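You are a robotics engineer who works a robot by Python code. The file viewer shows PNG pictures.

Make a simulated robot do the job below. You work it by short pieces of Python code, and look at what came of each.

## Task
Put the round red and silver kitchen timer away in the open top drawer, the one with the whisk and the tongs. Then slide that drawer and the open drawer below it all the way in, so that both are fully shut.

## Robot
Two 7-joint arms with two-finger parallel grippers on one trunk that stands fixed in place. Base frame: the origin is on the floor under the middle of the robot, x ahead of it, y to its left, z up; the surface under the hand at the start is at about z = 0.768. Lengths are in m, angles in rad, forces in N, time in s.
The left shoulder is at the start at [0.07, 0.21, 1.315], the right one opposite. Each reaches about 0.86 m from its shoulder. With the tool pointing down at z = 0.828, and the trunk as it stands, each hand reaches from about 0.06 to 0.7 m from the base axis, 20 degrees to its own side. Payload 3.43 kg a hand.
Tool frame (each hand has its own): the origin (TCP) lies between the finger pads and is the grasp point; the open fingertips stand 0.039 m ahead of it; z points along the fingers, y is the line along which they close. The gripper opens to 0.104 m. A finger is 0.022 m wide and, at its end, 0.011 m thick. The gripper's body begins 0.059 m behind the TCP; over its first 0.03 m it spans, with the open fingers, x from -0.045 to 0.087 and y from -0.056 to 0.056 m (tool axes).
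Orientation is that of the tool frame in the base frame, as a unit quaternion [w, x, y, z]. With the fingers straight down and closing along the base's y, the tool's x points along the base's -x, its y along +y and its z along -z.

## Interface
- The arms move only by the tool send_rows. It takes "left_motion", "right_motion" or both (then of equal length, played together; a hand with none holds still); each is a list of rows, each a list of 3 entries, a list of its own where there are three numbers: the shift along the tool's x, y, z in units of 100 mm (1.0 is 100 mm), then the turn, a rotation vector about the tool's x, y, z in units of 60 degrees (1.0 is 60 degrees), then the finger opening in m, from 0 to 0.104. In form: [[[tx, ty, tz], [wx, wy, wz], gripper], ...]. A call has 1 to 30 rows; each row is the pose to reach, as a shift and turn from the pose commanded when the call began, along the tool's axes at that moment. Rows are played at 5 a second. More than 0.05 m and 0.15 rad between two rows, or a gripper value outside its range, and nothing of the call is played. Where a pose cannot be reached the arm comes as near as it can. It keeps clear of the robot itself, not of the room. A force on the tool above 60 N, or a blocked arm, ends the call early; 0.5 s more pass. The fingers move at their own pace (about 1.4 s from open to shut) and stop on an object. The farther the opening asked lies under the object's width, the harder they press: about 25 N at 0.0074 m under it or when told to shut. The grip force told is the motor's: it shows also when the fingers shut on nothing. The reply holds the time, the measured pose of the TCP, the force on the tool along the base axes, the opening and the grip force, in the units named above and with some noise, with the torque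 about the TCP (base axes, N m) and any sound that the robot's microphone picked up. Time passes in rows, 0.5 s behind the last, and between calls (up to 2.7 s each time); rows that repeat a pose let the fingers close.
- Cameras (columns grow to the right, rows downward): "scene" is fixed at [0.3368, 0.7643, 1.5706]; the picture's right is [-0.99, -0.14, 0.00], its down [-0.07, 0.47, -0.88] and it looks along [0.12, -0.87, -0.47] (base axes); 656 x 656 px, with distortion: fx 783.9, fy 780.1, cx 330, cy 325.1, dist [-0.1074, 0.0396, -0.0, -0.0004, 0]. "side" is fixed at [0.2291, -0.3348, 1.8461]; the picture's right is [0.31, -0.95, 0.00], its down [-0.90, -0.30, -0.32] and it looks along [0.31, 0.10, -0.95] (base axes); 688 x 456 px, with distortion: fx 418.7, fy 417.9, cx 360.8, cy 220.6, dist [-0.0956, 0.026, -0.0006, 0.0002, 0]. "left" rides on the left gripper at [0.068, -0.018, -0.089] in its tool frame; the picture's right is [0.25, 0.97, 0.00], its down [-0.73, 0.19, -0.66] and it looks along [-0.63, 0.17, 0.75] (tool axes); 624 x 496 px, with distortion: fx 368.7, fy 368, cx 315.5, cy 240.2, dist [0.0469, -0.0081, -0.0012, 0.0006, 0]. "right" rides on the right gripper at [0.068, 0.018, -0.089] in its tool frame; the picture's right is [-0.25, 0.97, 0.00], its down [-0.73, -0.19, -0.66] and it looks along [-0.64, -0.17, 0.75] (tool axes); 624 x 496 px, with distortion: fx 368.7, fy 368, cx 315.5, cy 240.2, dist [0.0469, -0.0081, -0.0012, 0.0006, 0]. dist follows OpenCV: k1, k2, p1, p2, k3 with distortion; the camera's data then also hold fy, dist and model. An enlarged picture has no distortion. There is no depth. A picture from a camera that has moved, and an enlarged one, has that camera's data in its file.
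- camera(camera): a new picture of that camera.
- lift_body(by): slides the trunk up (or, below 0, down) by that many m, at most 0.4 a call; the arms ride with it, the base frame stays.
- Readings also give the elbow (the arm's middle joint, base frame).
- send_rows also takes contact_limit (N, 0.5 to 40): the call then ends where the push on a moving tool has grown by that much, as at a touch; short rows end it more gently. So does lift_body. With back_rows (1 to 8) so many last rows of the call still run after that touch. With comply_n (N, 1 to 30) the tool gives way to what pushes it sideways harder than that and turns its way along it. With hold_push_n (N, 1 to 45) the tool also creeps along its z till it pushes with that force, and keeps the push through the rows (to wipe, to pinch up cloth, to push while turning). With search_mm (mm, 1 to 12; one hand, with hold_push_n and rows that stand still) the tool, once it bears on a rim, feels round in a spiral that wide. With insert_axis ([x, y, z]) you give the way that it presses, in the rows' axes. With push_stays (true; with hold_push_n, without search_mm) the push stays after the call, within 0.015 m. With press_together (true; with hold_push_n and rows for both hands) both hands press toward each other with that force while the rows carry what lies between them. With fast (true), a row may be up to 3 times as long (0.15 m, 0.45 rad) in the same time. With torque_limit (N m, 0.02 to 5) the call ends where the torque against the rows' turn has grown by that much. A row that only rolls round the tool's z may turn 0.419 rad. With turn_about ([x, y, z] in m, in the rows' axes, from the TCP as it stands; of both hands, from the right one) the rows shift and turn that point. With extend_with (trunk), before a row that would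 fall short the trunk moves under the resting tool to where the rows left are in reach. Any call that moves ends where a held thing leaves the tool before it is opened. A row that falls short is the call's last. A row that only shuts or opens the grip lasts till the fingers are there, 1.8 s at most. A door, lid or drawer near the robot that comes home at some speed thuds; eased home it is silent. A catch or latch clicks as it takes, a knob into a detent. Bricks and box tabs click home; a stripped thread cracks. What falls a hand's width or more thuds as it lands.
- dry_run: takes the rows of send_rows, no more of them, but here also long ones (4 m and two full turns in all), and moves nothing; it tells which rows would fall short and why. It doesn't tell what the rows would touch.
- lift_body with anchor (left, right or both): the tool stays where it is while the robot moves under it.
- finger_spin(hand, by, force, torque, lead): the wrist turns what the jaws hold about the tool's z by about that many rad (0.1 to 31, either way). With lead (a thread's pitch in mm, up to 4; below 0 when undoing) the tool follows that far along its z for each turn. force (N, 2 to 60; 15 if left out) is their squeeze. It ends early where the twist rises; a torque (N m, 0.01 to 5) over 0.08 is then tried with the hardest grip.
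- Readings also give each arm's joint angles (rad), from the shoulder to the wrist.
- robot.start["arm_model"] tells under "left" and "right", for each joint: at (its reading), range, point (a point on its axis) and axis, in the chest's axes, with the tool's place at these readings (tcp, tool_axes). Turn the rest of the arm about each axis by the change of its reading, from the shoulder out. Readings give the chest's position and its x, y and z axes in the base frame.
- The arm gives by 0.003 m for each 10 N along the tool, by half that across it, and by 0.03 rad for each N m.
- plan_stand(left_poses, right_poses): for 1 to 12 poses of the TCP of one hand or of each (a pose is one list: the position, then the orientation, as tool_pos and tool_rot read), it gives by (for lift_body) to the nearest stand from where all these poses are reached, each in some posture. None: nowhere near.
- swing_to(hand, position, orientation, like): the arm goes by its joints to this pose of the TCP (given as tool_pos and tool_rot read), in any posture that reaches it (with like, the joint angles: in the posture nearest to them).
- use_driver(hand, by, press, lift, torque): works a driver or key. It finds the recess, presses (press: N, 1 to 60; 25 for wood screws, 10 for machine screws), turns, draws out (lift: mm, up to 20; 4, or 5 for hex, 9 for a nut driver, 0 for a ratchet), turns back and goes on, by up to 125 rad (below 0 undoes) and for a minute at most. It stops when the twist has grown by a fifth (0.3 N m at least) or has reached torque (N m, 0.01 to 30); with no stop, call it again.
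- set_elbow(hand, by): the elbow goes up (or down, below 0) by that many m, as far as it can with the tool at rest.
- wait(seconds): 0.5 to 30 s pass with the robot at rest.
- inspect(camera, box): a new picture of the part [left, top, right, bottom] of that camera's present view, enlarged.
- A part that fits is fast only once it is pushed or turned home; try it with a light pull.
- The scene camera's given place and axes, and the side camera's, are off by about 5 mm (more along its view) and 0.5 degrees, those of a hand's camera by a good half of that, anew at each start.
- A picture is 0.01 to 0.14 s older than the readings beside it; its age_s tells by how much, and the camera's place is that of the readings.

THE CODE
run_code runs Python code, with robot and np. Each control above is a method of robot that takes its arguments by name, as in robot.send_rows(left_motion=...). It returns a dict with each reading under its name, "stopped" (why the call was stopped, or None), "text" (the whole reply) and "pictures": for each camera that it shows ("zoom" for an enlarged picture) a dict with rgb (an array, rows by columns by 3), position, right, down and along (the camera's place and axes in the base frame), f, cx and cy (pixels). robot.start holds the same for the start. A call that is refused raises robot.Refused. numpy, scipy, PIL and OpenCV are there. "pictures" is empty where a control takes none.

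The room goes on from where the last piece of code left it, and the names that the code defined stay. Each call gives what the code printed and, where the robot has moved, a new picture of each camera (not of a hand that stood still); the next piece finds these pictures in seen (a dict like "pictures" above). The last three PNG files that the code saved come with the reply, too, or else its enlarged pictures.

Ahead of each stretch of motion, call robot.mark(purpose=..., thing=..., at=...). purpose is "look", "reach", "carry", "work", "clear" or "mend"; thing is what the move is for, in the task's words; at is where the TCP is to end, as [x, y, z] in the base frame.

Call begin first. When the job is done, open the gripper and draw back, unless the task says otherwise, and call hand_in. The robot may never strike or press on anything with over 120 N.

Request:
begin()

```text
The code runs in /workdir/runs/start0.
clock: 0.0
left_tool_pos: [0.505, -0.0972, 1.229]
left_tool_rot: [0.0, 0.0, 1.0, 0.002]
left_contact_force: [0.2, -1.0, -0.3]
left_torque: [-0.03, 0.0, 0.02]
left_grip_width: 0.1042
left_grip_force: 0.0
left_joint angles: [2.37, -0.272, -2.265, 1.326, -0.785, 0.948, -2.998]
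left_elbow: [0.319, 0.092, 1.5409]
right_tool_pos: [0.3796, -0.4776, 1.1917]
right_tool_rot: [0.0, -0.001, 1.0, 0.001]
right_contact_force: [-0.5, -0.3, 0.0]
right_torque: [-0.01, 0.0, 0.01]
right_grip_width: 0.1039
right_grip_force: 0.0
right_joint angles: [-0.195, 2.297, -0.031, 1.936, -1.03, 0.557, 2.157]
right_elbow: [0.1446, -0.4755, 1.5373]
trunk travel left (down, up): [-0.81, 0.13]
chest position: [0.0043, -0.0023, 1.314]
chest axes: [[1.0, 0.0004, -0.0033], [-0.0004, 1.0, 0.0026], [0.0033, -0.0025, 1.0]]
at 0 s; pictures: scene, right, left, side
```

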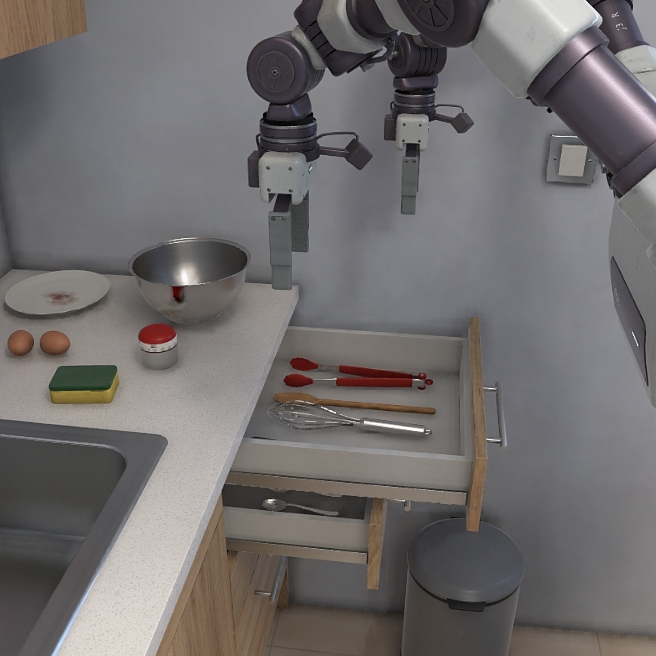

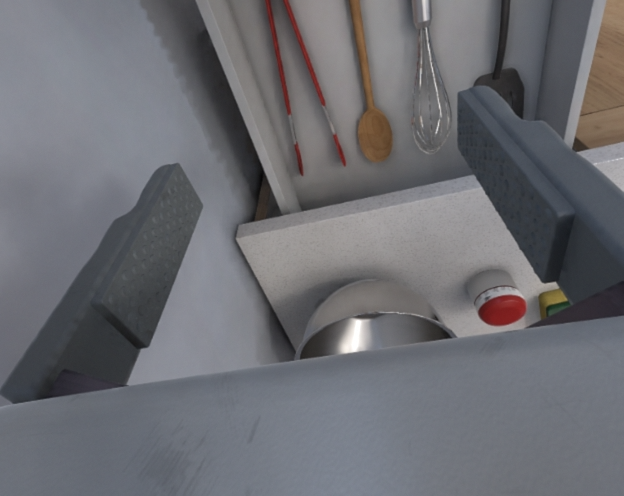

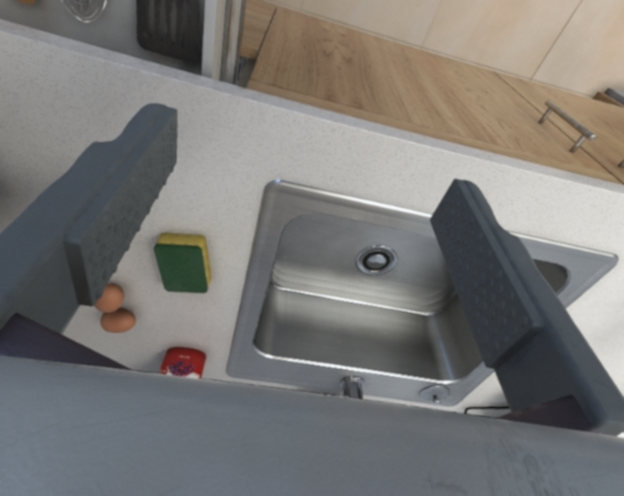

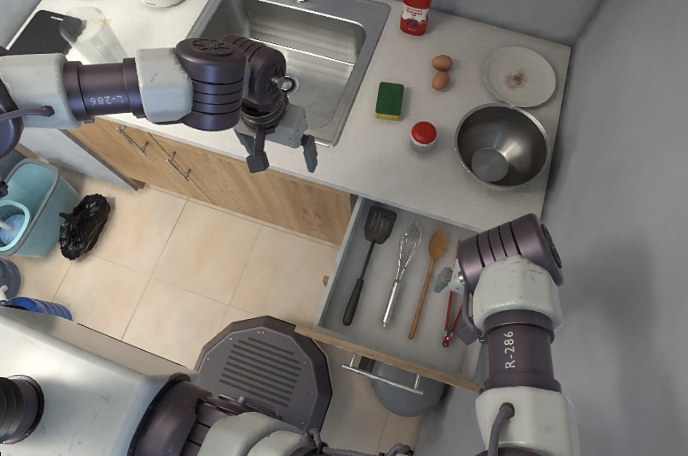

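```python
print(robot.start.keys())
for k,v in robot.start['pictures'].items():
    print(k,{a:b for a,b in v.items() if a!='rgb'})
print(robot.start['arm_model'])
z1=robot.inspect(camera='scene',box=[110,290,220,400])
z2=robot.inspect(camera='scene',box=[210,290,530,610])
z3=robot.inspect(camera='side',box=[290,170,530,410])
print({a:b for a,b in z1['pictures']['zoom'].items() if a!='rgb'}, z1['pictures']['zoom']['rgb'].shape)
```

```text
dict_keys(['stopped', 'text', 'clock', 'left_tool_pos', 'left_tool_rot', 'left_contact_force', 'left_torque', 'left_grip_width', 'left_grip_force', 'left_joint angles', 'left_elbow', 'right_tool_pos', 'right_tool_rot', 'right_contact_force', 'right_torque', 'right_grip_width', 'right_grip_force', 'right_joint angles', 'right_elbow', 'trunk travel left (down, up)', 'chest position', 'chest axes', 'pictures', 'arm_model'])
scene {'position': array([0.3368, 0.7643, 1.5706]), 'right': array([-0.9902, -0.1397,  0.    ]), 'down': array([-0.0659,  0.4667, -0.882 ]), 'along': array([ 0.1232, -0.8733, -0.4713]), 'f': 783.9, 'cx': 330.0, 'cy': 325.1, 'fy': 780.1, 'dist': array([-0.1074,  0.0396, -0.    , -0.0004,  0.    ]), 'model': 'radial', 'age_s': 0.136}
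right {'position': array([ 0.3118, -0.4602,  1.281 ]), 'right': array([0.2508, 0.968 , 0.0015]), 'down': array([ 0.7311, -0.1904,  0.6551]), 'along': array([ 0.6345, -0.1632, -0.7555]), 'f': 368.7, 'cx': 315.5, 'cy': 240.2, 'fy': 368.0, 'dist': array([ 0.0469, -0.0081, -0.0012,  0.0006,  0.    ]), 'model': 'radial', 'age_s': 0.138}
left {'position': array([ 0.4371, -0.1146,  1.3191]), 'right': array([-0.253 ,  0.9675,  0.0016]), 'down': array([0.7302, 0.1898, 0.6564]), 'along': array([ 0.6347,  0.1672, -0.7545]), 'f': 368.7, 'cx': 315.5, 'cy': 240.2, 'fy': 368.0, 'dist': array([ 0.0469, -0.0081, -0.0012,  0.0006,  0.    ]), 'model': 'radial', 'age_s': 0.107}
side {'position': array([ 0.2291, -0.3348,  1.8461]), 'right': array([ 0.3144, -0.9493,  0.    ]), 'down': array([-0.8979, -0.2973, -0.3245]), 'along': array([ 0.3081,  0.102 , -0.9459]), 'f': 418.7, 'cx': 360.8, 'cy': 220.6, 'fy': 417.9, 'dist': array([-0.0956,  0.026 , -0.0006,  0.0002,  0.    ]), 'model': 'radial', 'age_s': 0.107}
{'left': {'at': [2.37103, -0.2721, -2.26561, 1.3268, -0.78592, 0.94859, -2.99813], 'range': [[-1.15192, 2.96706], [-0.40143, 2.56563], [-2.56563, 2.56563], [0.03491, 2.51327], [-1.46608, 1.46608], [-2.00713, 2.00713], [-3.00197, 3.00197]], 'point': [[0.0656, 0.1422, 0.0001], [0.0656, 0.2129, -0.0001], [0.1369, 0.1844, 0.0739], [0.3127, 0.0956, 0.2285], [0.4348, -0.0818, 0.1626], [0.496, -0.0908, 0.1189], [0.4963, -0.091, 0.0639]], 'axis': [[0.0, -1.0, 0.0026], [-0.7198, 0.0018, 0.6942], [-0.6686, 0.2671, -0.694], [0.6724, 0.6156, -0.411], [-0.5721, 0.08, -0.8163], [0.1429, 0.9897, -0.0032], [-0.0059, 0.0041, 1.0]], 'slides': [False, False, False, False, False, False, False], 'tcp': [0.4972, -0.0916, -0.0806], 'tool_axes': [[-1.0, 0.0, -0.0059], [0.0, 1.0, -0.0041], [0.0059, -0.0041, -1.0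]]}, 'right': {'at': [-0.1946, 2.29685, -0.03107, 1.93627, -1.03044, 0.55711, 2.15688], 'range': [[-1.15192, 2.96706], [-0.40143, 2.56563], [-2.56563, 2.56563], [0.03491, 2.51327], [-1.46608, 1.46608], [-2.00713, 2.00713], [-3.00197, 3.00197]], 'point': [[0.0656, -0.1355, 0.0008], [0.0656, -0.2062, 0.001], [0.0791, -0.2857, 0.0706], [0.1401, -0.4718, 0.2267], [0.3477, -0.438, 0.1464], [0.3703, -0.4716, 0.0824], [0.3706, -0.4718, 0.0274]], 'axis': [[0.0, -1.0, 0.0026], [-0.9817, 0.0005, 0.1902], [0.1263, -0.7461, 0.6537], [0.1726, 0.6655, 0.7262], [0.4671, -0.7044, 0.5345], [0.8324, 0.5541, 0.0028], [0.006, -0.0041, -1.0]], 'slides': [False, False, False, False, False, False, False], 'tcp': [0.3715, -0.4724, -0.1171], 'tool_axes': [[-1.0, -0.0013, -0.006], [-0.0012, 1.0, -0.0041], [0.006, -0.0041, -1.0]]}}
{'position': array([0.3368, 0.7643, 1.5706]), 'right': array([-0.9902, -0.1397,  0.    ]), 'down': array([-0.0659,  0.4667, -0.882 ]), 'along': array([ 0.1232, -0.8733, -0.4713]), 'f': 4604.1, 'cx': 1303.5, 'cy': 209.2, 'age_s': 0.136} (656, 656, 3)
at 0 s; pictures: 002_zoom.png, 003_zoom.png, 004_zoom.png
```

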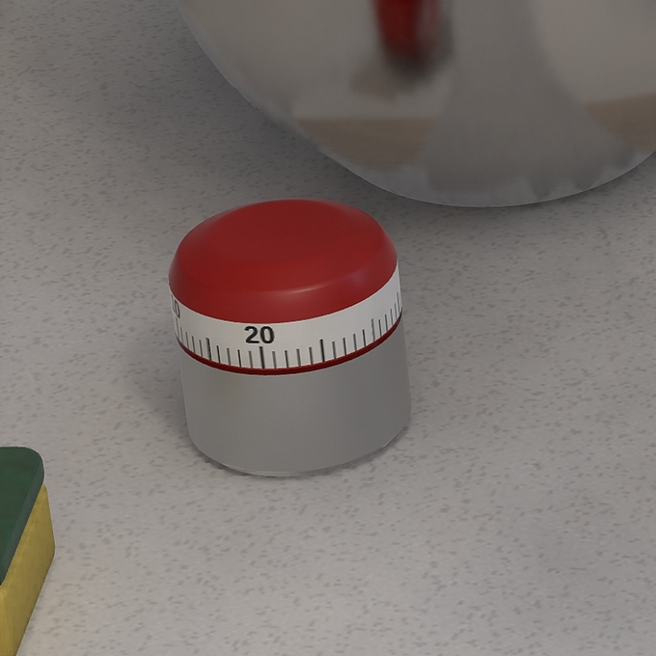

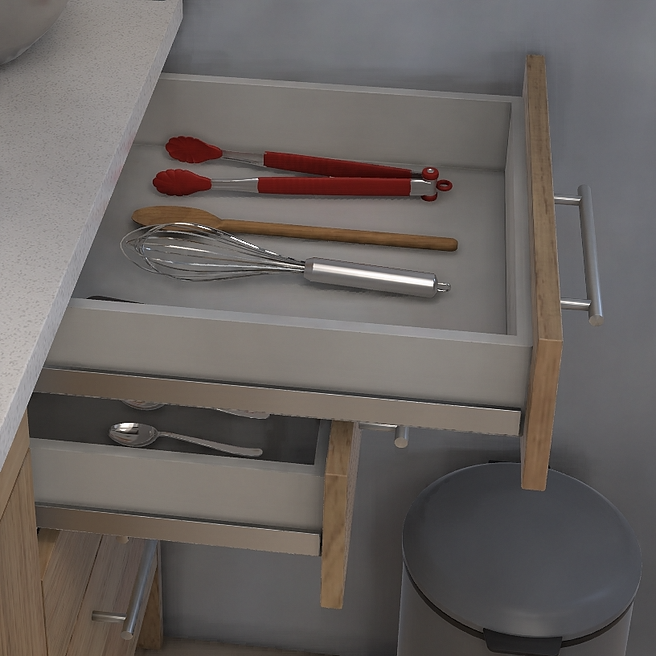

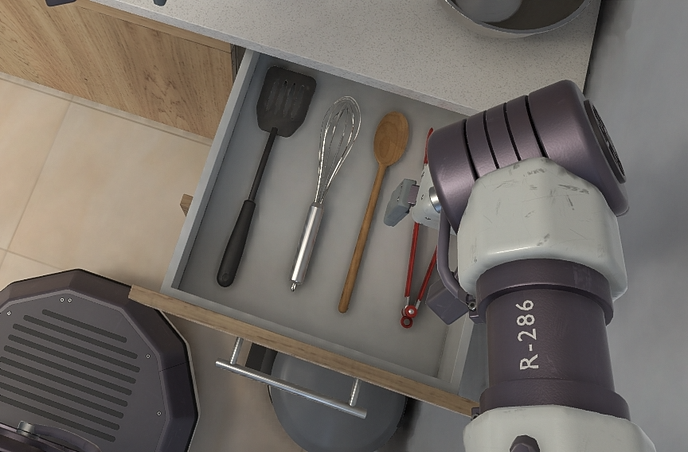

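```python
import cv2
from PIL import Image, ImageDraw
from scipy.spatial.transform import Rotation as Rot
def ray(p,u,v):
    fx=p['f']; fy=p.get('fy',fx)
    if p.get('dist') is not None:
        K=np.array([[fx,0,p['cx']],[0,fy,p['cy']],[0,0,1.]])
        x,y=cv2.undistortPoints(np.array([[[u,v]]],float),K,np.array(p['dist'],float))[0,0]
    else:
        x=(u-p['cx'])/fx; y=(v-p['cy'])/fy
    d=np.array(p['along'])+x*np.array(p['right'])+y*np.array(p['down'])
    return np.array(p['position']), d/np.linalg.norm(d)
def proj(p,P):
    P=np.atleast_2d(P)-np.array(p['position'])
    c=np.stack([P@p['right'],P@p['down'],P@p['along']],1)
    fx=p['f']; fy=p.get('fy',fx)
    K=np.array([[fx,0,p['cx']],[0,fy,p['cy']],[0,0,1.]])
    d=np.array(p['dist'],float) if p.get('dist') is not None else np.zeros(5)
    return cv2.projectPoints(c,np.zeros(3),np.zeros(3),K,d)[0][:,0]
def tri(*obs):
    A=np.zeros((3,3));b=np.zeros(3);rs=[]
    for p,u,v in obs:
        o,d=ray(p,u,v);M=np.eye(3)-np.outer(d,d);A+=M;b+=M@o;rs.append((o,M))
    X=np.linalg.solve(A,b)
    return X.round(4),[round(float(np.linalg.norm(M@(X-o))),4) for o,M in rs]
def onplane(p,u,v,val,ax=2):
    o,d=ray(p,u,v);return (o+d*(val-o[ax])/d[ax]).round(4)
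def zoom(cam,box):
    return robot.inspect(camera=cam,box=box)['pictures']['zoom']
S=robot.start['pictures']
Z1=z1['pictures']['zoom'];Z2=z2['pictures']['zoom'];Z3=z3['pictures']['zoom']
Z4=zoom('side',[385,100,465,170])
Z5=zoom('right',[450,255,550,335])
Z6=zoom('scene',[360,430,530,600])
```

```text
at 0 s; pictures: 005_zoom.png, 006_zoom.png, 007_zoom.png
```

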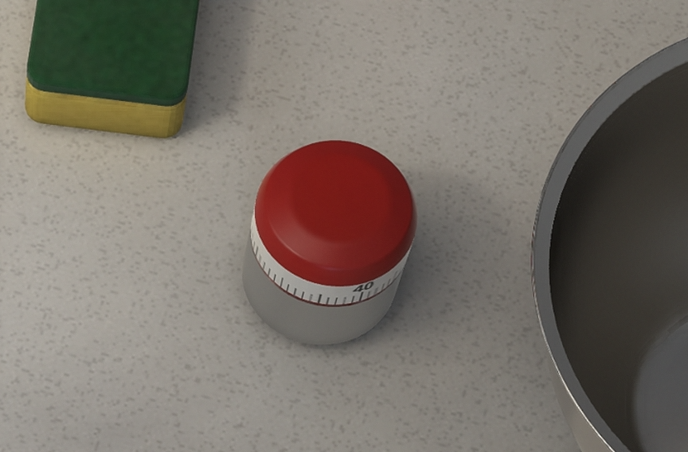

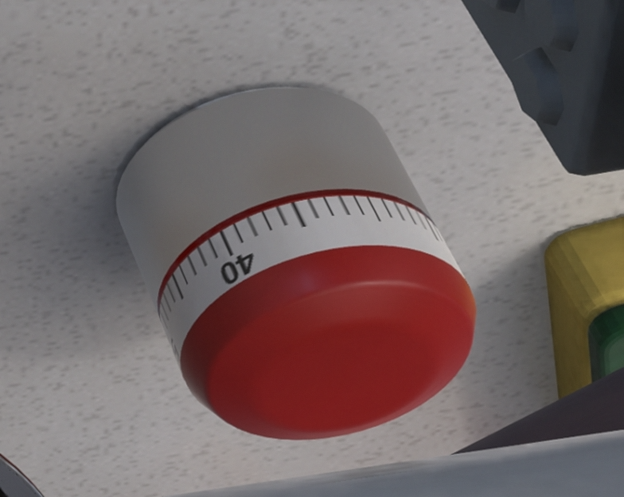

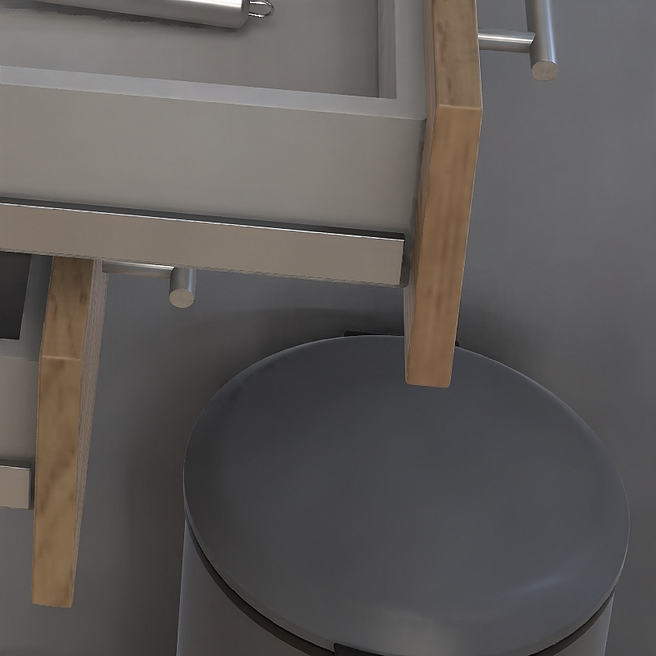

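```python
print('timer top',tri((Z1,281,238),(Z4,337,192),(Z5,337,378)))
print('handle left end',tri((Z2,597,320),(Z3,218,363)))
print('handle right end',tri((Z2,584,188),(Z3,366,415)))
print('front top left outer',tri((Z2,563,341),(Z3,129,297)))
print('front top left inner',tri((Z2,540,340),(Z3,133,286)))
print('box inner corner near left',tri((Z2,517,336),(Z3,176,289)))
print('whisk loop',tri((Z2,448,287),(Z3,293,290)))
print('spoon end',tri((Z2,456,244),(Z3,343,311)))
print('tongs ring',tri((Z2,445,185),(Z3,407,323)))
print('spoon tip',tri((Z2,133,215),(Z3,398,112),(S['right'],378,162)))
print('whisk tip',tri((Z2,121,245),(Z3,350,97),(S['right'],432,153)))
print('lower front top left outer',tri((Z6,81,359),(Z3,180,205)))
print('counter corner',tri((S['scene'],298,286),(S['right'],237,238)))
print('bowl rim', tri((S['scene'],189,260),(S['side'],502,145)))
```

```text
timer top (array([ 0.7815, -0.3126,  0.9613]), [0.0056, 0.0062, 0.0007])
handle left end (array([ 0.2023, -0.2971,  0.7896]), [0.0049, 0.0049])
handle right end (array([ 0.2029, -0.4971,  0.7909]), [0.0046, 0.0046])
front top left outer (array([ 0.2417, -0.1688,  0.863 ]), [0.0055, 0.0055])
front top left inner (array([ 0.2569, -0.1687,  0.8621]), [0.0044, 0.0044])
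box inner corner near left (array([ 0.2711, -0.2171,  0.8275]), [0.0053, 0.0053])
whisk loop (array([ 0.3235, -0.3633,  0.7632]), [0.0053, 0.0053])
spoon end (array([ 0.3183, -0.4368,  0.759 ]), [0.0057, 0.0057])
tongs ring (array([ 0.3305, -0.5226,  0.7675]), [0.005, 0.005])
spoon tip (array([ 0.6166, -0.4362,  0.7634]), [0.0045, 0.0065, 0.0022])
whisk tip (array([ 0.6106, -0.3598,  0.7825]), [0.0042, 0.0059, 0.002])
lower front top left outer (array([ 0.393 , -0.1684,  0.7164]), [0.0047, 0.0047])
counter corner (array([ 0.6022, -0.6459,  0.8959]), [0.0017, 0.0017])
bowl rim (array([ 0.7747, -0.4934,  1.0084]), [0.0022, 0.0022])
at 0 s; pictures: none, as the robot has not moved
```

```python
Z7=zoom('scene',[240,190,350,300])
Z8=zoom('side',[230,100,340,180])
Z9=zoom('right',[220,0,560,260])
```

```text
at 0 s; pictures: 008_zoom.png, 009_zoom.png, 010_zoom.png
```

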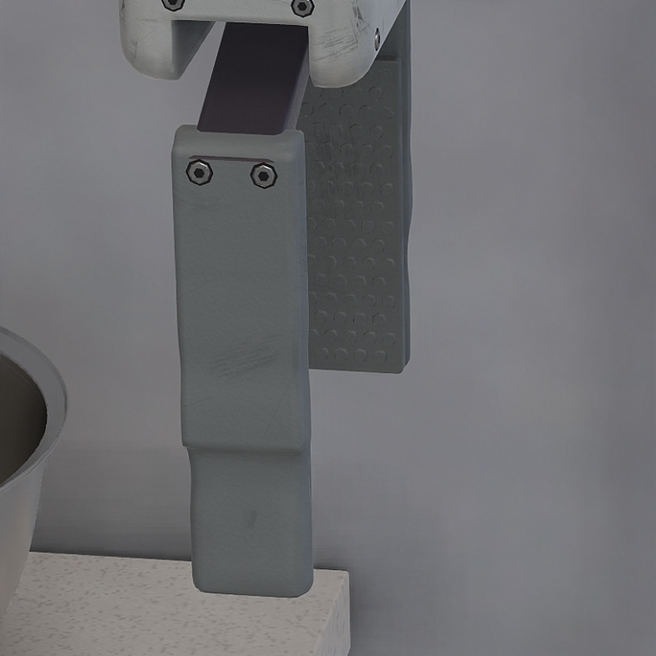

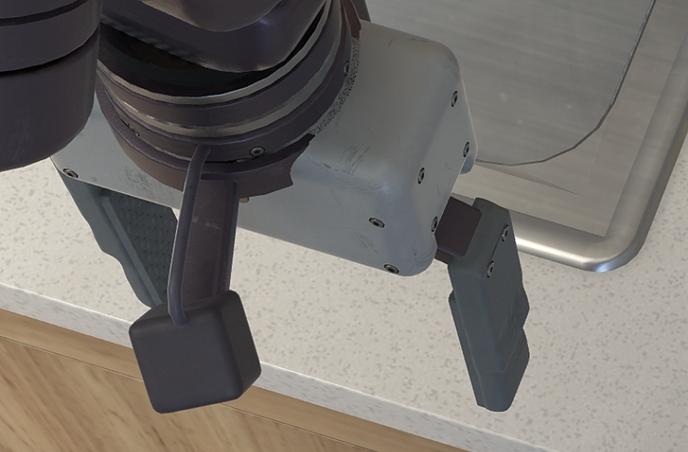

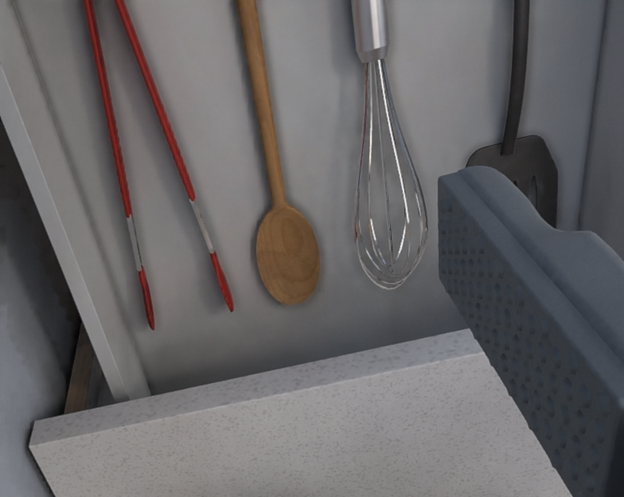

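```python
Z10=zoom('scene',[360,120,470,230])
Z11=zoom('left',[0,0,330,340])
Z12=zoom('side',[310,20,600,250])
```

```text
at 0 s; pictures: 011_zoom.png, 012_zoom.png, 013_zoom.png
```

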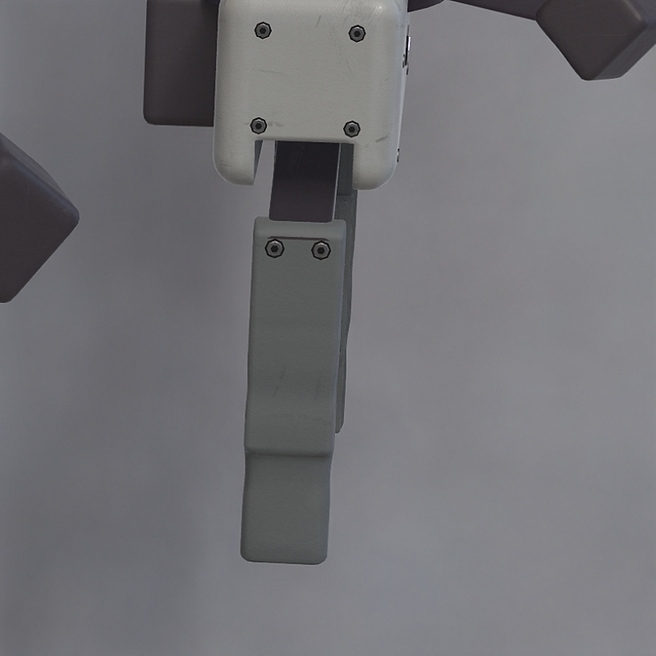

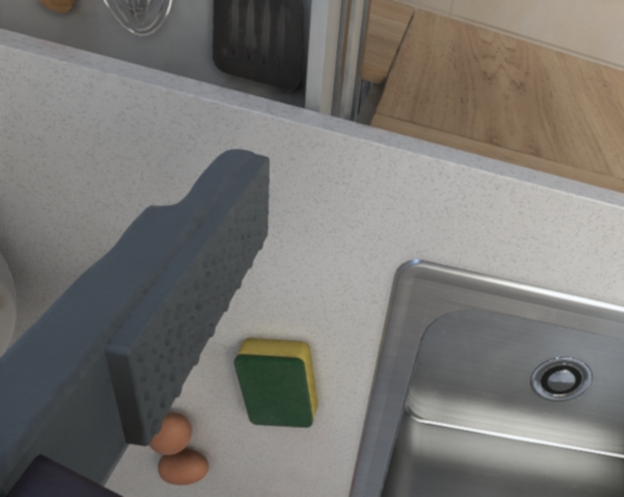

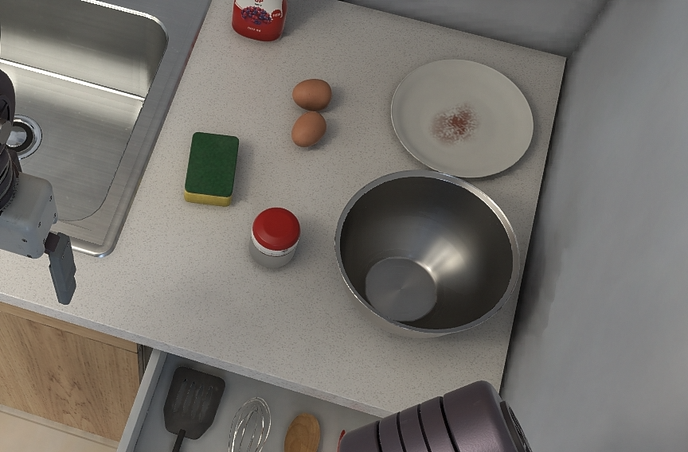

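```python
from scipy.optimize import least_squares
def q2R(q): return Rot.from_quat([q[1],q[2],q[3],q[0]]).as_matrix()
def R2q(R):
    q=Rot.from_matrix(R).as_quat(); return [float(q[3]),float(q[0]),float(q[1]),float(q[2])]
st=robot.start
def tp(h,v): return np.array(st[h+'_tool_pos'])+q2R(st[h+'_tool_rot'])@np.array(v)
print(proj(Z7,tp('left',[0,0.061,0.038])),(252,595))
print(proj(Z7,tp('left',[0.011,-0.052,0.039])),(405,374))
print(proj(Z10,tp('right',[0,0.061,0.038])),(283,563))
print(proj(Z8,tp('left',[0.011,-0.052,0.039])),(477,404))
cams=['scene','side','right','left']
def adj(p,c):
    q=dict(p);R=Rot.from_rotvec(c[3:]).as_matrix()
    q['position']=np.array(p['position'])+c[:3]
    for k in['right','down','along']: q[k]=R@np.array(p[k])
    return q
pts={
'timer':[(0,Z1,281,238),(1,Z4,337,192),(2,Z5,337,378)],
'hl':[(0,Z2,597,320),(1,Z3,218,363)],
'hr':[(0,Z2,584,188),(1,Z3,366,415)],
'fo':[(0,Z2,563,341),(1,Z3,129,297)],
'fi':[(0,Z2,540,340),(1,Z3,133,286)],
'bc':[(0,Z2,517,336),(1,Z3,176,289)],
'wl':[(0,Z2,448,287),(1,Z3,293,290)],
'se':[(0,Z2,456,244),(1,Z3,343,311)],
'tr':[(0,Z2,445,185),(1,Z3,407,323)],
'st':[(0,Z2,133,215),(1,Z3,398,112),(2,Z9,293,304)],
'wh':[(0,Z2,306,268),(1,Z3,317,205),(2,Z9,373,58)],
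'lf':[(0,Z6,81,359),(1,Z3,180,205)],
'cc':[(0,Z7,349,571),(2,Z9,29,447)],
'egg1':[(0,S['scene'],54.5,343),(1,Z12,309,129),(3,Z11,168,434)],
'egg2':[(0,S['scene'],20.5,342.5),(1,Z12,312,95),(3,Z11,183,466)],
'drain':[(1,Z12,16,136),(3,Z11,562,379)],
'sponge':[(0,S['scene'],84,376),(1,Z12,212,163),(3,Z11,274,392)],
}
known=[(0,Z7,252,595,tp('left',[0,0.061,0.038])),(0,Z7,405,374,tp('left',[0.011,-0.052,0.039])),(0,Z10,283,563,tp('right',[0,0.061,0.038])),(1,Z8,477,404,tp('left',[0.011,-0.052,0.039]))]
names=list(pts)
X0=np.array([tri(*[o[1:] for o in pts[n]])[0] for n in names])
def res(x):
    C=x[:24].reshape(4,6);X=x[24:].reshape(-1,3);r=[]
    for i in range(4):
        s=1 if i<2 else .55
        r+=list(C[i,:3]/(0.004*s))+list(C[i,3:]/(0.006*s))
    for n,P in zip(names,X):
        for c,p,u,v in pts[n]:
            o,d=ray(adj(p,C[c]),u,v);r+=list(np.cross(P-o,d)/0.0012)
    for c,p,u,v,P in known:
        o,d=ray(adj(p,C[c]),u,v);r+=list(np.cross(P-o,d)/0.0012)
    return np.array(r)
sol=least_squares(res,np.r_[np.zeros(24),X0.ravel()],x_scale=0.01)
C=sol.x[:24].reshape(4,6);print(C.round(4),sol.cost)
for n,P in zip(names,sol.x[24:].reshape(-1,3)):print(n,P.round(4))
def ortho(p,z,xr,yr,res=0.0006,fn='o.png',circ=None):
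    xs=np.arange(xr[1],xr[0],-res);ys=np.arange(yr[1],yr[0],-res)
    Y,X=np.meshgrid(ys,xs);P=np.stack([X.ravel(),Y.ravel(),np.full(X.size,z)],1)
    uv=proj(p,P).astype(np.float32).reshape(X.shape+(2,))
    im=Image.fromarray(cv2.remap(np.ascontiguousarray(p['rgb']),uv[...,0],uv[...,1],cv2.INTER_CUBIC));d=ImageDraw.Draw(im)
    for x in np.arange(np.ceil(xr[0]*20)/20,xr[1],.05):
        v=(xr[1]-x)/res;d.line([0,v,im.size[0],v],fill=(0,255,255));d.text((2,v),'%.2f'%x,fill=(255,255,0))
    for y in np.arange(np.ceil(yr[0]*20)/20,yr[1],.05):
        u=(yr[1]-y)/res;d.line([u,0,u,im.size[1]],fill=(0,255,255));d.text((u+2,2),'%.2f'%y,fill=(255,255,0))
    for c in circ or []:
        u=(yr[1]-c[1])/res;v=(xr[1]-c[0])/res;r=c[2]/res;d.ellipse([u-r,v-r,u+r,v+r],outline=(255,0,255))
    im.save(fn)
ortho(adj(Z3,C[1]),0.762,(0.2,0.68),(-0.66,-0.16))
```

```text
[[253.49887197 547.23552394]] (252, 595)
[[405.0372732  337.10333694]] (405, 374)
[[282.52069359 523.32571285]] (283, 563)
[[470.20015919 420.51962938]] (477, 404)
[[ 0.0018 -0.0044  0.0014 -0.006   0.0019 -0.0001]
 [-0.0061 -0.0024  0.004   0.0021  0.0025 -0.0006]
 [ 0.0006  0.0009  0.0022  0.0014 -0.0025  0.0009]
 [ 0.0008  0.0007 -0.0021 -0.0005  0.0017  0.0006]] 11.269899427333293
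timer [ 0.775  -0.3133  0.9701]
hl [ 0.1987 -0.2981  0.8033]
hr [ 0.1993 -0.496   0.8061]
fo [ 0.238  -0.1709  0.8748]
fi [ 0.2531 -0.1708  0.8739]
bc [ 0.267  -0.2188  0.8398]
wl [ 0.3188 -0.3637  0.777 ]
se [ 0.3136 -0.4364  0.7734]
tr [ 0.3257 -0.5213  0.7824]
st [ 0.6102 -0.4352  0.7773]
wh [ 0.4407 -0.361   0.7862]
lf [ 0.3878 -0.1701  0.7295]
cc [ 0.598  -0.6413  0.9109]
egg1 [ 0.9616 -0.3148  0.9301]
egg2 [ 1.0184 -0.3042  0.9308]
drain [0.9489 0.1588 0.7349]
sponge [ 0.8576 -0.2037  0.9401]
at 0 s; pictures: o.png
```

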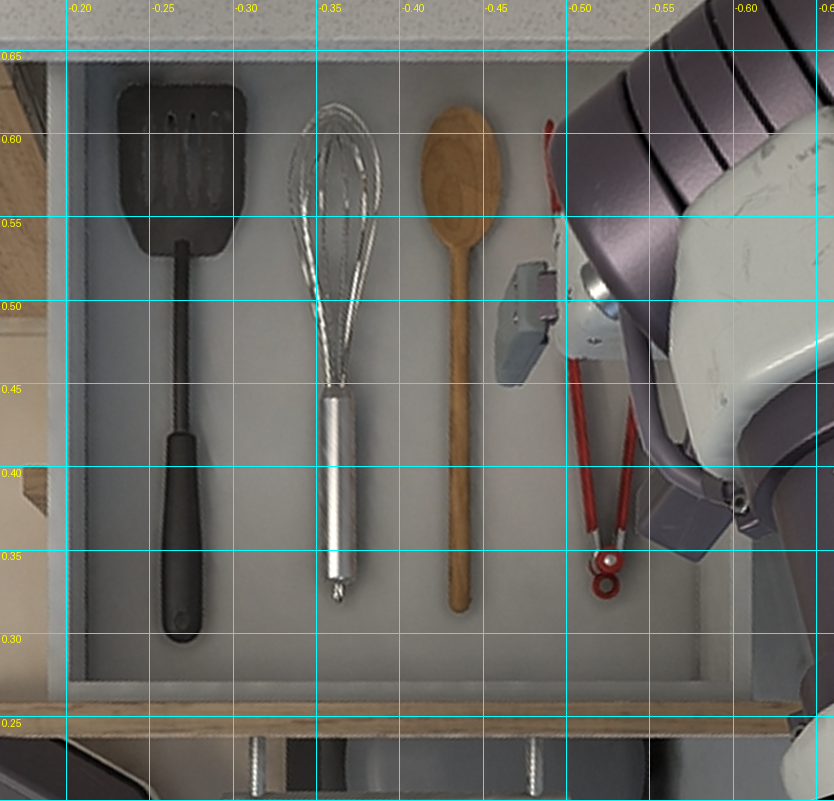

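```python
A1=adj(Z1,C[0]);A2=adj(Z2,C[0]);A6=adj(Z6,C[0]);A3=adj(Z3,C[1]);A4=adj(Z4,C[1]);A5=adj(Z5,C[2]);A9=adj(Z9,C[2]);A12=adj(Z12,C[1]);A11=adj(Z11,C[3])
def circ(c,r,z,n=90):
    t=np.linspace(0,2*np.pi,n);return np.stack([c[0]+r*np.cos(t),c[1]+r*np.sin(t),np.full(n,z)],1)
def draw(p,curves):
    im=Image.fromarray(p['rgb']).copy();d=ImageDraw.Draw(im)
    for c in curves: d.line([tuple(a) for a in proj(p,c)],fill=(0,255,0))
    return im
cs=[circ((0.775,-0.3133),0.0305,z) for z in(0.91,0.943,0.958)]+[circ((0.775,-0.3133),0.021,0.97)]
ims=[draw(p,cs) for p in(A1,A4,A5)]
W=Image.new('RGB',(656+688+624,656));x=0
for i in ims: W.paste(i,(x,0));x+=i.size[0]
W.save('t.png')
print('spatula neck/blade',tri((A3,275,129),(A9,507,152)))
print('third drawer handle end (y=-.298)',onplane(A2,128,635,-0.298,1),'post base',onplane(A2,94,616,-0.318,1))
print('2nd drawer handle end',onplane(A6,181,297,-0.298,1),'top',onplane(A6,544,70,-0.298,1))
print('fronts bottom',onplane(A6,450,387,-0.171,1),onplane(A6,72,607,-0.171,1))
print('bowl rim',[onplane(A12,u,v,1.02) for u,v in[(335,245),(520,255),(420,170),(430,335)]])
def Rtool(tilt,yaw):
    # tilt: fingers lean forward from straight down (deg); yaw about base z
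    return (Rot.from_euler('z',yaw,degrees=True)*Rot.from_euler('y',-tilt,degrees=True)).as_matrix()@np.diag([-1.,1,-1])
def row(p0,R0,p,R,g):
    return [list(map(float,R0.T@(np.array(p)-p0)/0.1)),list(map(float,Rot.from_matrix(R0.T@R).as_rotvec()/np.radians(60))),float(g)]
p0=np.array(st['right_tool_pos']);R0=q2R(st['right_tool_rot'])
for t in(15,25,35,45):
    R=Rtool(t,0);p=np.array([0.775,-0.3133,0.932])-R[:,2]*0.022
    print(t,robot.dry_run(right_motion=[row(p0,R0,p,R,0.104)])['text'])
    print(robot.plan_stand(right_poses=[list(p)+R2q(R)])['text'])
```

```text
spatula neck/blade (array([ 0.529 , -0.2705,  0.7758]), [0.0007, 0.0007])
third drawer handle end (y=-.298) [ 0.5989 -0.298   0.3859] post base [ 0.637  -0.318   0.3842]
2nd drawer handle end [ 0.3498 -0.298   0.6572] top [ 0.1995 -0.298   0.8033]
fronts bottom [ 0.2369 -0.171   0.7333] [ 0.3873 -0.171   0.5864]
bowl rim [array([ 0.7378, -0.3885,  1.02  ]), array([ 0.7933, -0.6006,  1.02  ]), array([ 0.8727, -0.4628,  1.02  ]), array([ 0.6583, -0.5205,  1.02  ])]
15 right hand would fall short: row 1 (row 1: joint 1, 2 at its end (1 is at the shoulder); short by 0.183 m and 0.105 rad; the last pose is in reach with the trunk moved by -0.1 m; with extend_with the robot looks for a place from which the rows are in reach)
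by: None
25 right hand would fall short: row 1 (row 1: joint 1, 2 at its end (1 is at the shoulder); short by 0.158 m and 0.157 rad; another posture of the arm reaches the last pose; with extend_with the robot looks for a place from which the rows are in reach)
by: -0.2
35 right hand would fall short: row 1 (row 1: joint 1, 2 at its end (1 is at the shoulder); short by 0.139 m and 0.175 rad; another posture of the arm reaches the last pose; with extend_with the robot looks for a place from which the rows are in reach)
by: -0.2
45 right hand would fall short: row 1 (row 1: joint 1, 2 at its end (1 is at the shoulder); short by 0.129 m and 0.209 rad; another posture of the arm reaches the last pose; with extend_with the robot looks for a place from which the rows are in reach)
by: -0.2
at 0 s; pictures: scene, side, t.png
```

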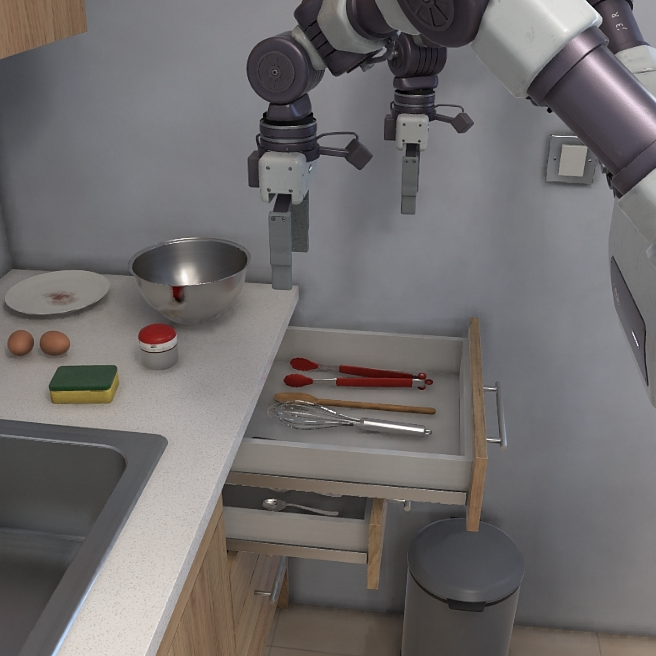

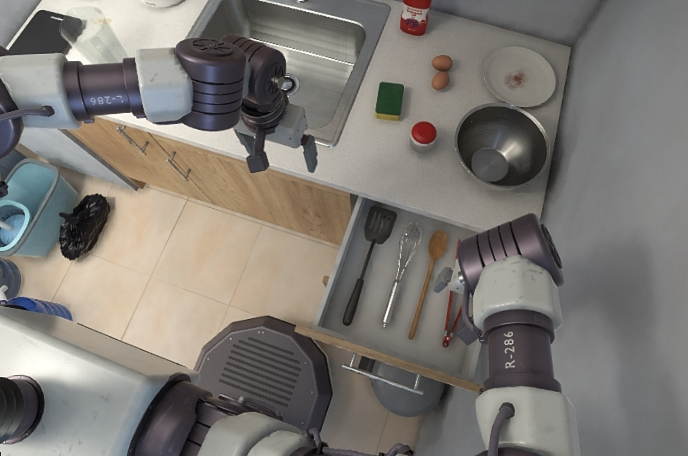

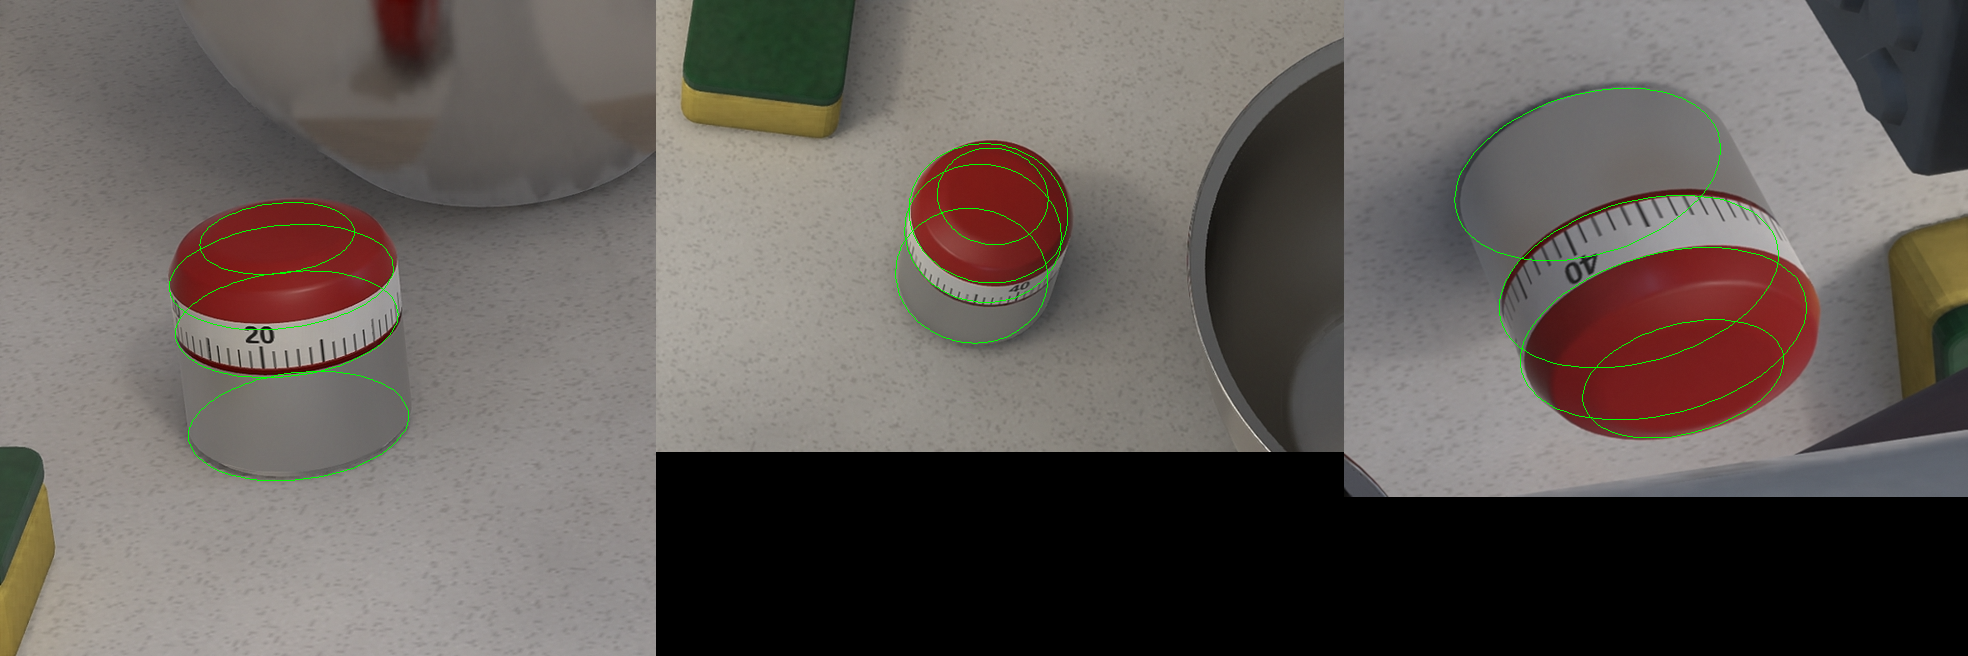

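```python
AM=st['arm_model'];CP=np.array(st['chest position']);CA=np.array(st['chest axes']).T
def fk(h,q,dz=0):
    m=AM[h];R=np.eye(3);t=np.zeros(3);P=[]
    for i in range(7):
        pt=np.array(m['point'][i]);ax=np.array(m['axis'][i]);ax=ax/np.linalg.norm(ax)
        P.append(R@pt+t)
        Ri=Rot.from_rotvec(ax*(q[i]-m['at'][i])).as_matrix()
        t=R@(pt-Ri@pt)+t;R=R@Ri
    P.append(R@np.array(m['tcp'])+t)
    P=np.array(P)@CA.T+CP+[0,0,dz]
    return P,CA@R@np.array(m['tool_axes']).T
q0=np.array(st['right_joint angles'])
P,R=fk('right',q0);print(P.round(3),R.round(3))
def ik(h,p,R,qs,dz=0,w=0.003,ez=None):
    rg=np.array(AM[h]['range'])
    def f(q):
        P,Rq=fk(h,q,dz)
        r=np.r_[P[-1]-p,0.3*Rot.from_matrix(Rq@R.T).as_rotvec(),w*(q-qs)]
        if ez is not None: r=np.r_[r,0.1*(P[3,2]-ez)]
        return r
    s=least_squares(f,np.clip(qs,rg[:,0]+.021,rg[:,1]-.021),bounds=(rg[:,0]+.02,rg[:,1]-.02),max_nfev=60)
    return s.x,np.linalg.norm(s.fun[:6])
rng=np.random.default_rng(0)
def postures(h,p,R,dz=0,n=25):
    rg=np.array(AM[h]['range']);out=[]
    for i in range(n):
        q,e=ik(h,p,R,rng.uniform(rg[:,0],rg[:,1]),dz,w=0.0005)
        if e<0.002: out.append((fk(h,q,dz)[0][3].round(3),q.round(2)))
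    out.sort(key=lambda a:-a[0][2])
    for o in out: print(*o)
TC=np.array([0.775,-0.3125,0.932])
print('start');postures('right',p0,R0)
print('grasp35');R=Rtool(35,0);postures('right',TC-R[:,2]*0.022,R)
print('mid');R=Rtool(25,0);postures('right',np.array([0.62,-0.36,1.08]),R)
```

```text
[[ 0.07  -0.138  1.314]
 [ 0.07  -0.208  1.314]
 [ 0.084 -0.288  1.384]
 [ 0.145 -0.475  1.539]
 [ 0.353 -0.441  1.458]
 [ 0.375 -0.474  1.394]
 [ 0.375 -0.474  1.339]
 [ 0.376 -0.474  1.194]] [[-1.    -0.002  0.003]
 [-0.002  1.    -0.002]
 [-0.003 -0.002 -1.   ]]
start
[ 0.213 -0.353  1.607] [ 2.77  0.37  2.55  1.96 -0.09  0.67  2.4 ]
[ 0.272 -0.294  1.595] [2.57 0.18 2.24 1.95 0.43 0.65 2.55]
[ 0.162 -0.437  1.572] [-0.23  2.46 -0.23  1.94 -0.73  0.62  2.22]
[ 0.153 -0.462  1.551] [-0.22  2.36 -0.1   1.92 -0.92  0.58  2.17]
[ 0.151 -0.471  1.542] [-0.22  2.32 -0.05  1.92 -0.99  0.57  2.15]
[ 0.373 -0.245  1.499] [2.13 0.02 1.66 1.88 1.29 0.49 2.76]
[ 0.15  -0.517  1.473] [-0.3   2.06  0.35  1.87 -1.44  0.45  2.06]
[ 0.387 -0.246  1.472] [2.03 0.02 1.54 1.86 1.45 0.44 2.79]
grasp35
[ 0.407 -0.32   1.289] [ 1.57  0.37 -2.53  0.83 -0.31  0.14  2.46]
[ 0.395 -0.341  1.251] [ 1.41  0.46 -1.88  0.74 -0.62 -0.04  1.94]
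[ 0.39  -0.343  1.235] [ 1.33  0.47 -1.63  0.7  -0.7  -0.14  1.76]
[ 0.389 -0.344  1.23 ] [ 1.31  0.47 -1.54  0.69 -0.73 -0.18  1.69]
[ 0.385 -0.344  1.215] [ 1.24  0.47 -1.3   0.66 -0.77 -0.3   1.52]
[ 0.383 -0.343  1.209] [ 1.21  0.47 -1.2   0.66 -0.78 -0.34  1.45]
[ 0.382 -0.343  1.207] [ 1.2   0.47 -1.16  0.65 -0.78 -0.37  1.42]
[ 0.381 -0.343  1.205] [ 1.19  0.46 -1.13  0.65 -0.79 -0.38  1.4 ]
[ 0.378 -0.341  1.193] [ 1.14  0.45 -0.94  0.65 -0.79 -0.48  1.26]
[ 0.375 -0.34   1.185] [ 1.11  0.44 -0.84  0.65 -0.79 -0.54  1.18]
[ 0.372 -0.337  1.175] [ 1.07  0.43 -0.7   0.66 -0.77 -0.62  1.07]
[ 0.38  -0.197  1.139] [ 0.99 -0.08  0.61  0.78  0.52 -0.99 -1.  ]
[ 0.36  -0.317  1.138] [ 0.94  0.33 -0.25  0.73 -0.64 -0.88  0.67]
mid
[ 0.328 -0.4    1.468] [-0.94  2.55  0.3   1.62 -0.41  0.11  2.56]
[ 0.328 -0.401  1.467] [-0.94  2.54  0.31  1.62 -0.42  0.11  2.56]
[ 0.317 -0.437  1.431] [ 2.1   0.75 -2.52  1.6  -0.69  0.05  2.41]
[ 0.413 -0.168  1.402] [ 1.86 -0.19  2.01  1.53  1.1  -0.13 -2.92]
[ 0.31  -0.468  1.362] [ 1.81  0.9  -1.92  1.54 -1.06 -0.11  2.21]
[ 0.31  -0.472  1.315] [ 1.56  0.92 -1.49  1.5  -1.27 -0.24  2.1 ]
[ 0.314 -0.466  1.276] [ 1.36  0.88 -1.12  1.45 -1.45 -0.38  2.02]
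[ 0.314 -0.466  1.276] [ 1.36  0.88 -1.12  1.45 -1.45 -0.38  2.02]
[ 0.314 -0.466  1.276] [ 1.36  0.88 -1.12  1.45 -1.45 -0.38  2.02]
[ 0.314 -0.466  1.276] [ 1.36  0.88 -1.12  1.45 -1.45 -0.38  2.02]
[ 0.346 -0.223  1.09 ] [ 0.82 -0.01  0.65  1.61 -0.63 -1.98 -0.03]
[ 0.32  -0.304  1.078] [ 0.73  0.27  0.02  1.6   0.66 -1.99 -0.72]
[ 0.333 -0.243  1.076] [ 0.76  0.06  0.46  1.63 -0.24 -1.96 -0.23]
[ 0.32  -0.29   1.074] [ 0.72  0.22  0.11  1.62  0.48 -1.97 -0.62]
[ 0.329 -0.251  1.073] [ 0.74  0.09  0.4   1.64 -0.11 -1.95 -0.31]
[ 0.321 -0.28   1.071] [ 0.72  0.19  0.19  1.63  0.33 -1.96 -0.54]
[ 0.325 -0.261  1.071] [ 0.73  0.12  0.32  1.64  0.05 -1.95 -0.39]
at 0 s; pictures: none, as the robot has not moved
```

```python
AS=adj(S['scene'],C[0]);AD=adj(S['side'],C[1])
print('wall/floor',[onplane(AS,u,v,0) for u,v in[(292,604),(400,614),(520,624),(650,635)]])
print('switch',[onplane(AS,u,v,-0.65,1) for u,v in[(550,135),(598,137),(546,181),(593,184)]])
print('chest front',[onplane(AS,u,v,0.0,1) for u,v in[(612,200),(610,260),(620,330),(652,402)]])
for h in('left','right'):
    P,_=fk(h,np.array(st[h+'_joint angles']));print(h,P.round(3),proj(AS,P).round(0),proj(AD,P).round(0))
Za=adj(zoom('scene',[230,0,656,300]),C[0]);Zb=adj(zoom('side',[0,0,688,456]),C[1])
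cv=[fk(h,np.array(st[h+'_joint angles']))[0] for h in('left','right')]
draw(Za,cv).resize((Za['rgb'].shape[1]*2,Za['rgb'].shape[0]*2)).save('a.png');draw(Zb,cv).resize((1376,912)).save('b.png')
```

```text
wall/floor [array([ 0.6309, -0.6424,  0.    ]), array([ 0.3523, -0.6479,  0.    ]), array([ 0.049 , -0.6536, -0.    ]), array([-0.2754, -0.6548,  0.    ])]
switch [array([ 0.1426, -0.65  ,  1.2343]), array([ 0.0586, -0.65  ,  1.2352]), array([ 0.1396, -0.65  ,  1.1494]), array([ 0.055 , -0.65  ,  1.1487])]
chest front [array([0.165 , 0.    , 1.3286]), array([0.1569, 0.    , 1.2649]), array([0.1333, 0.    , 1.1854]), array([0.0826, 0.    , 1.098 ])]
left [[ 0.07   0.14   1.314]
 [ 0.07   0.211  1.314]
 [ 0.141  0.182  1.388]
 [ 0.318  0.093  1.541]
 [ 0.44  -0.084  1.475]
 [ 0.501 -0.093  1.431]
 [ 0.501 -0.094  1.376]
 [ 0.501 -0.094  1.231]] [[754. 277.]
 [785. 316.]
 [700. 204.]
 [475. -31.]
 [347.  26.]
 [291.  66.]
 [292. 117.]
 [294. 238.]] [[-19. 349.]
 [-61. 331.]
 [-66. 277.]
 [-39. 101.]
 [205.  85.]
 [245.  70.]
 [255.  96.]
 [276. 148.]]
right [[ 0.07  -0.138  1.314]
 [ 0.07  -0.208  1.314]
 [ 0.084 -0.288  1.384]
 [ 0.145 -0.475  1.539]
 [ 0.353 -0.441  1.458]
 [ 0.375 -0.474  1.394]
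 [ 0.375 -0.474  1.339]
 [ 0.376 -0.474  1.194]] [[672. 179.]
 [658. 162.]
 [642.  91.]
 [586. -45.]
 [436.  11.]
 [420.  53.]
 [418.  89.]
 [413. 179.]] [[164. 430.]
 [218. 451.]
 [272. 480.]
 [524. 542.]
 [505. 262.]
 [520. 266.]
 [504. 275.]
 [475. 293.]]
at 0 s; pictures: a.png, b.png
```

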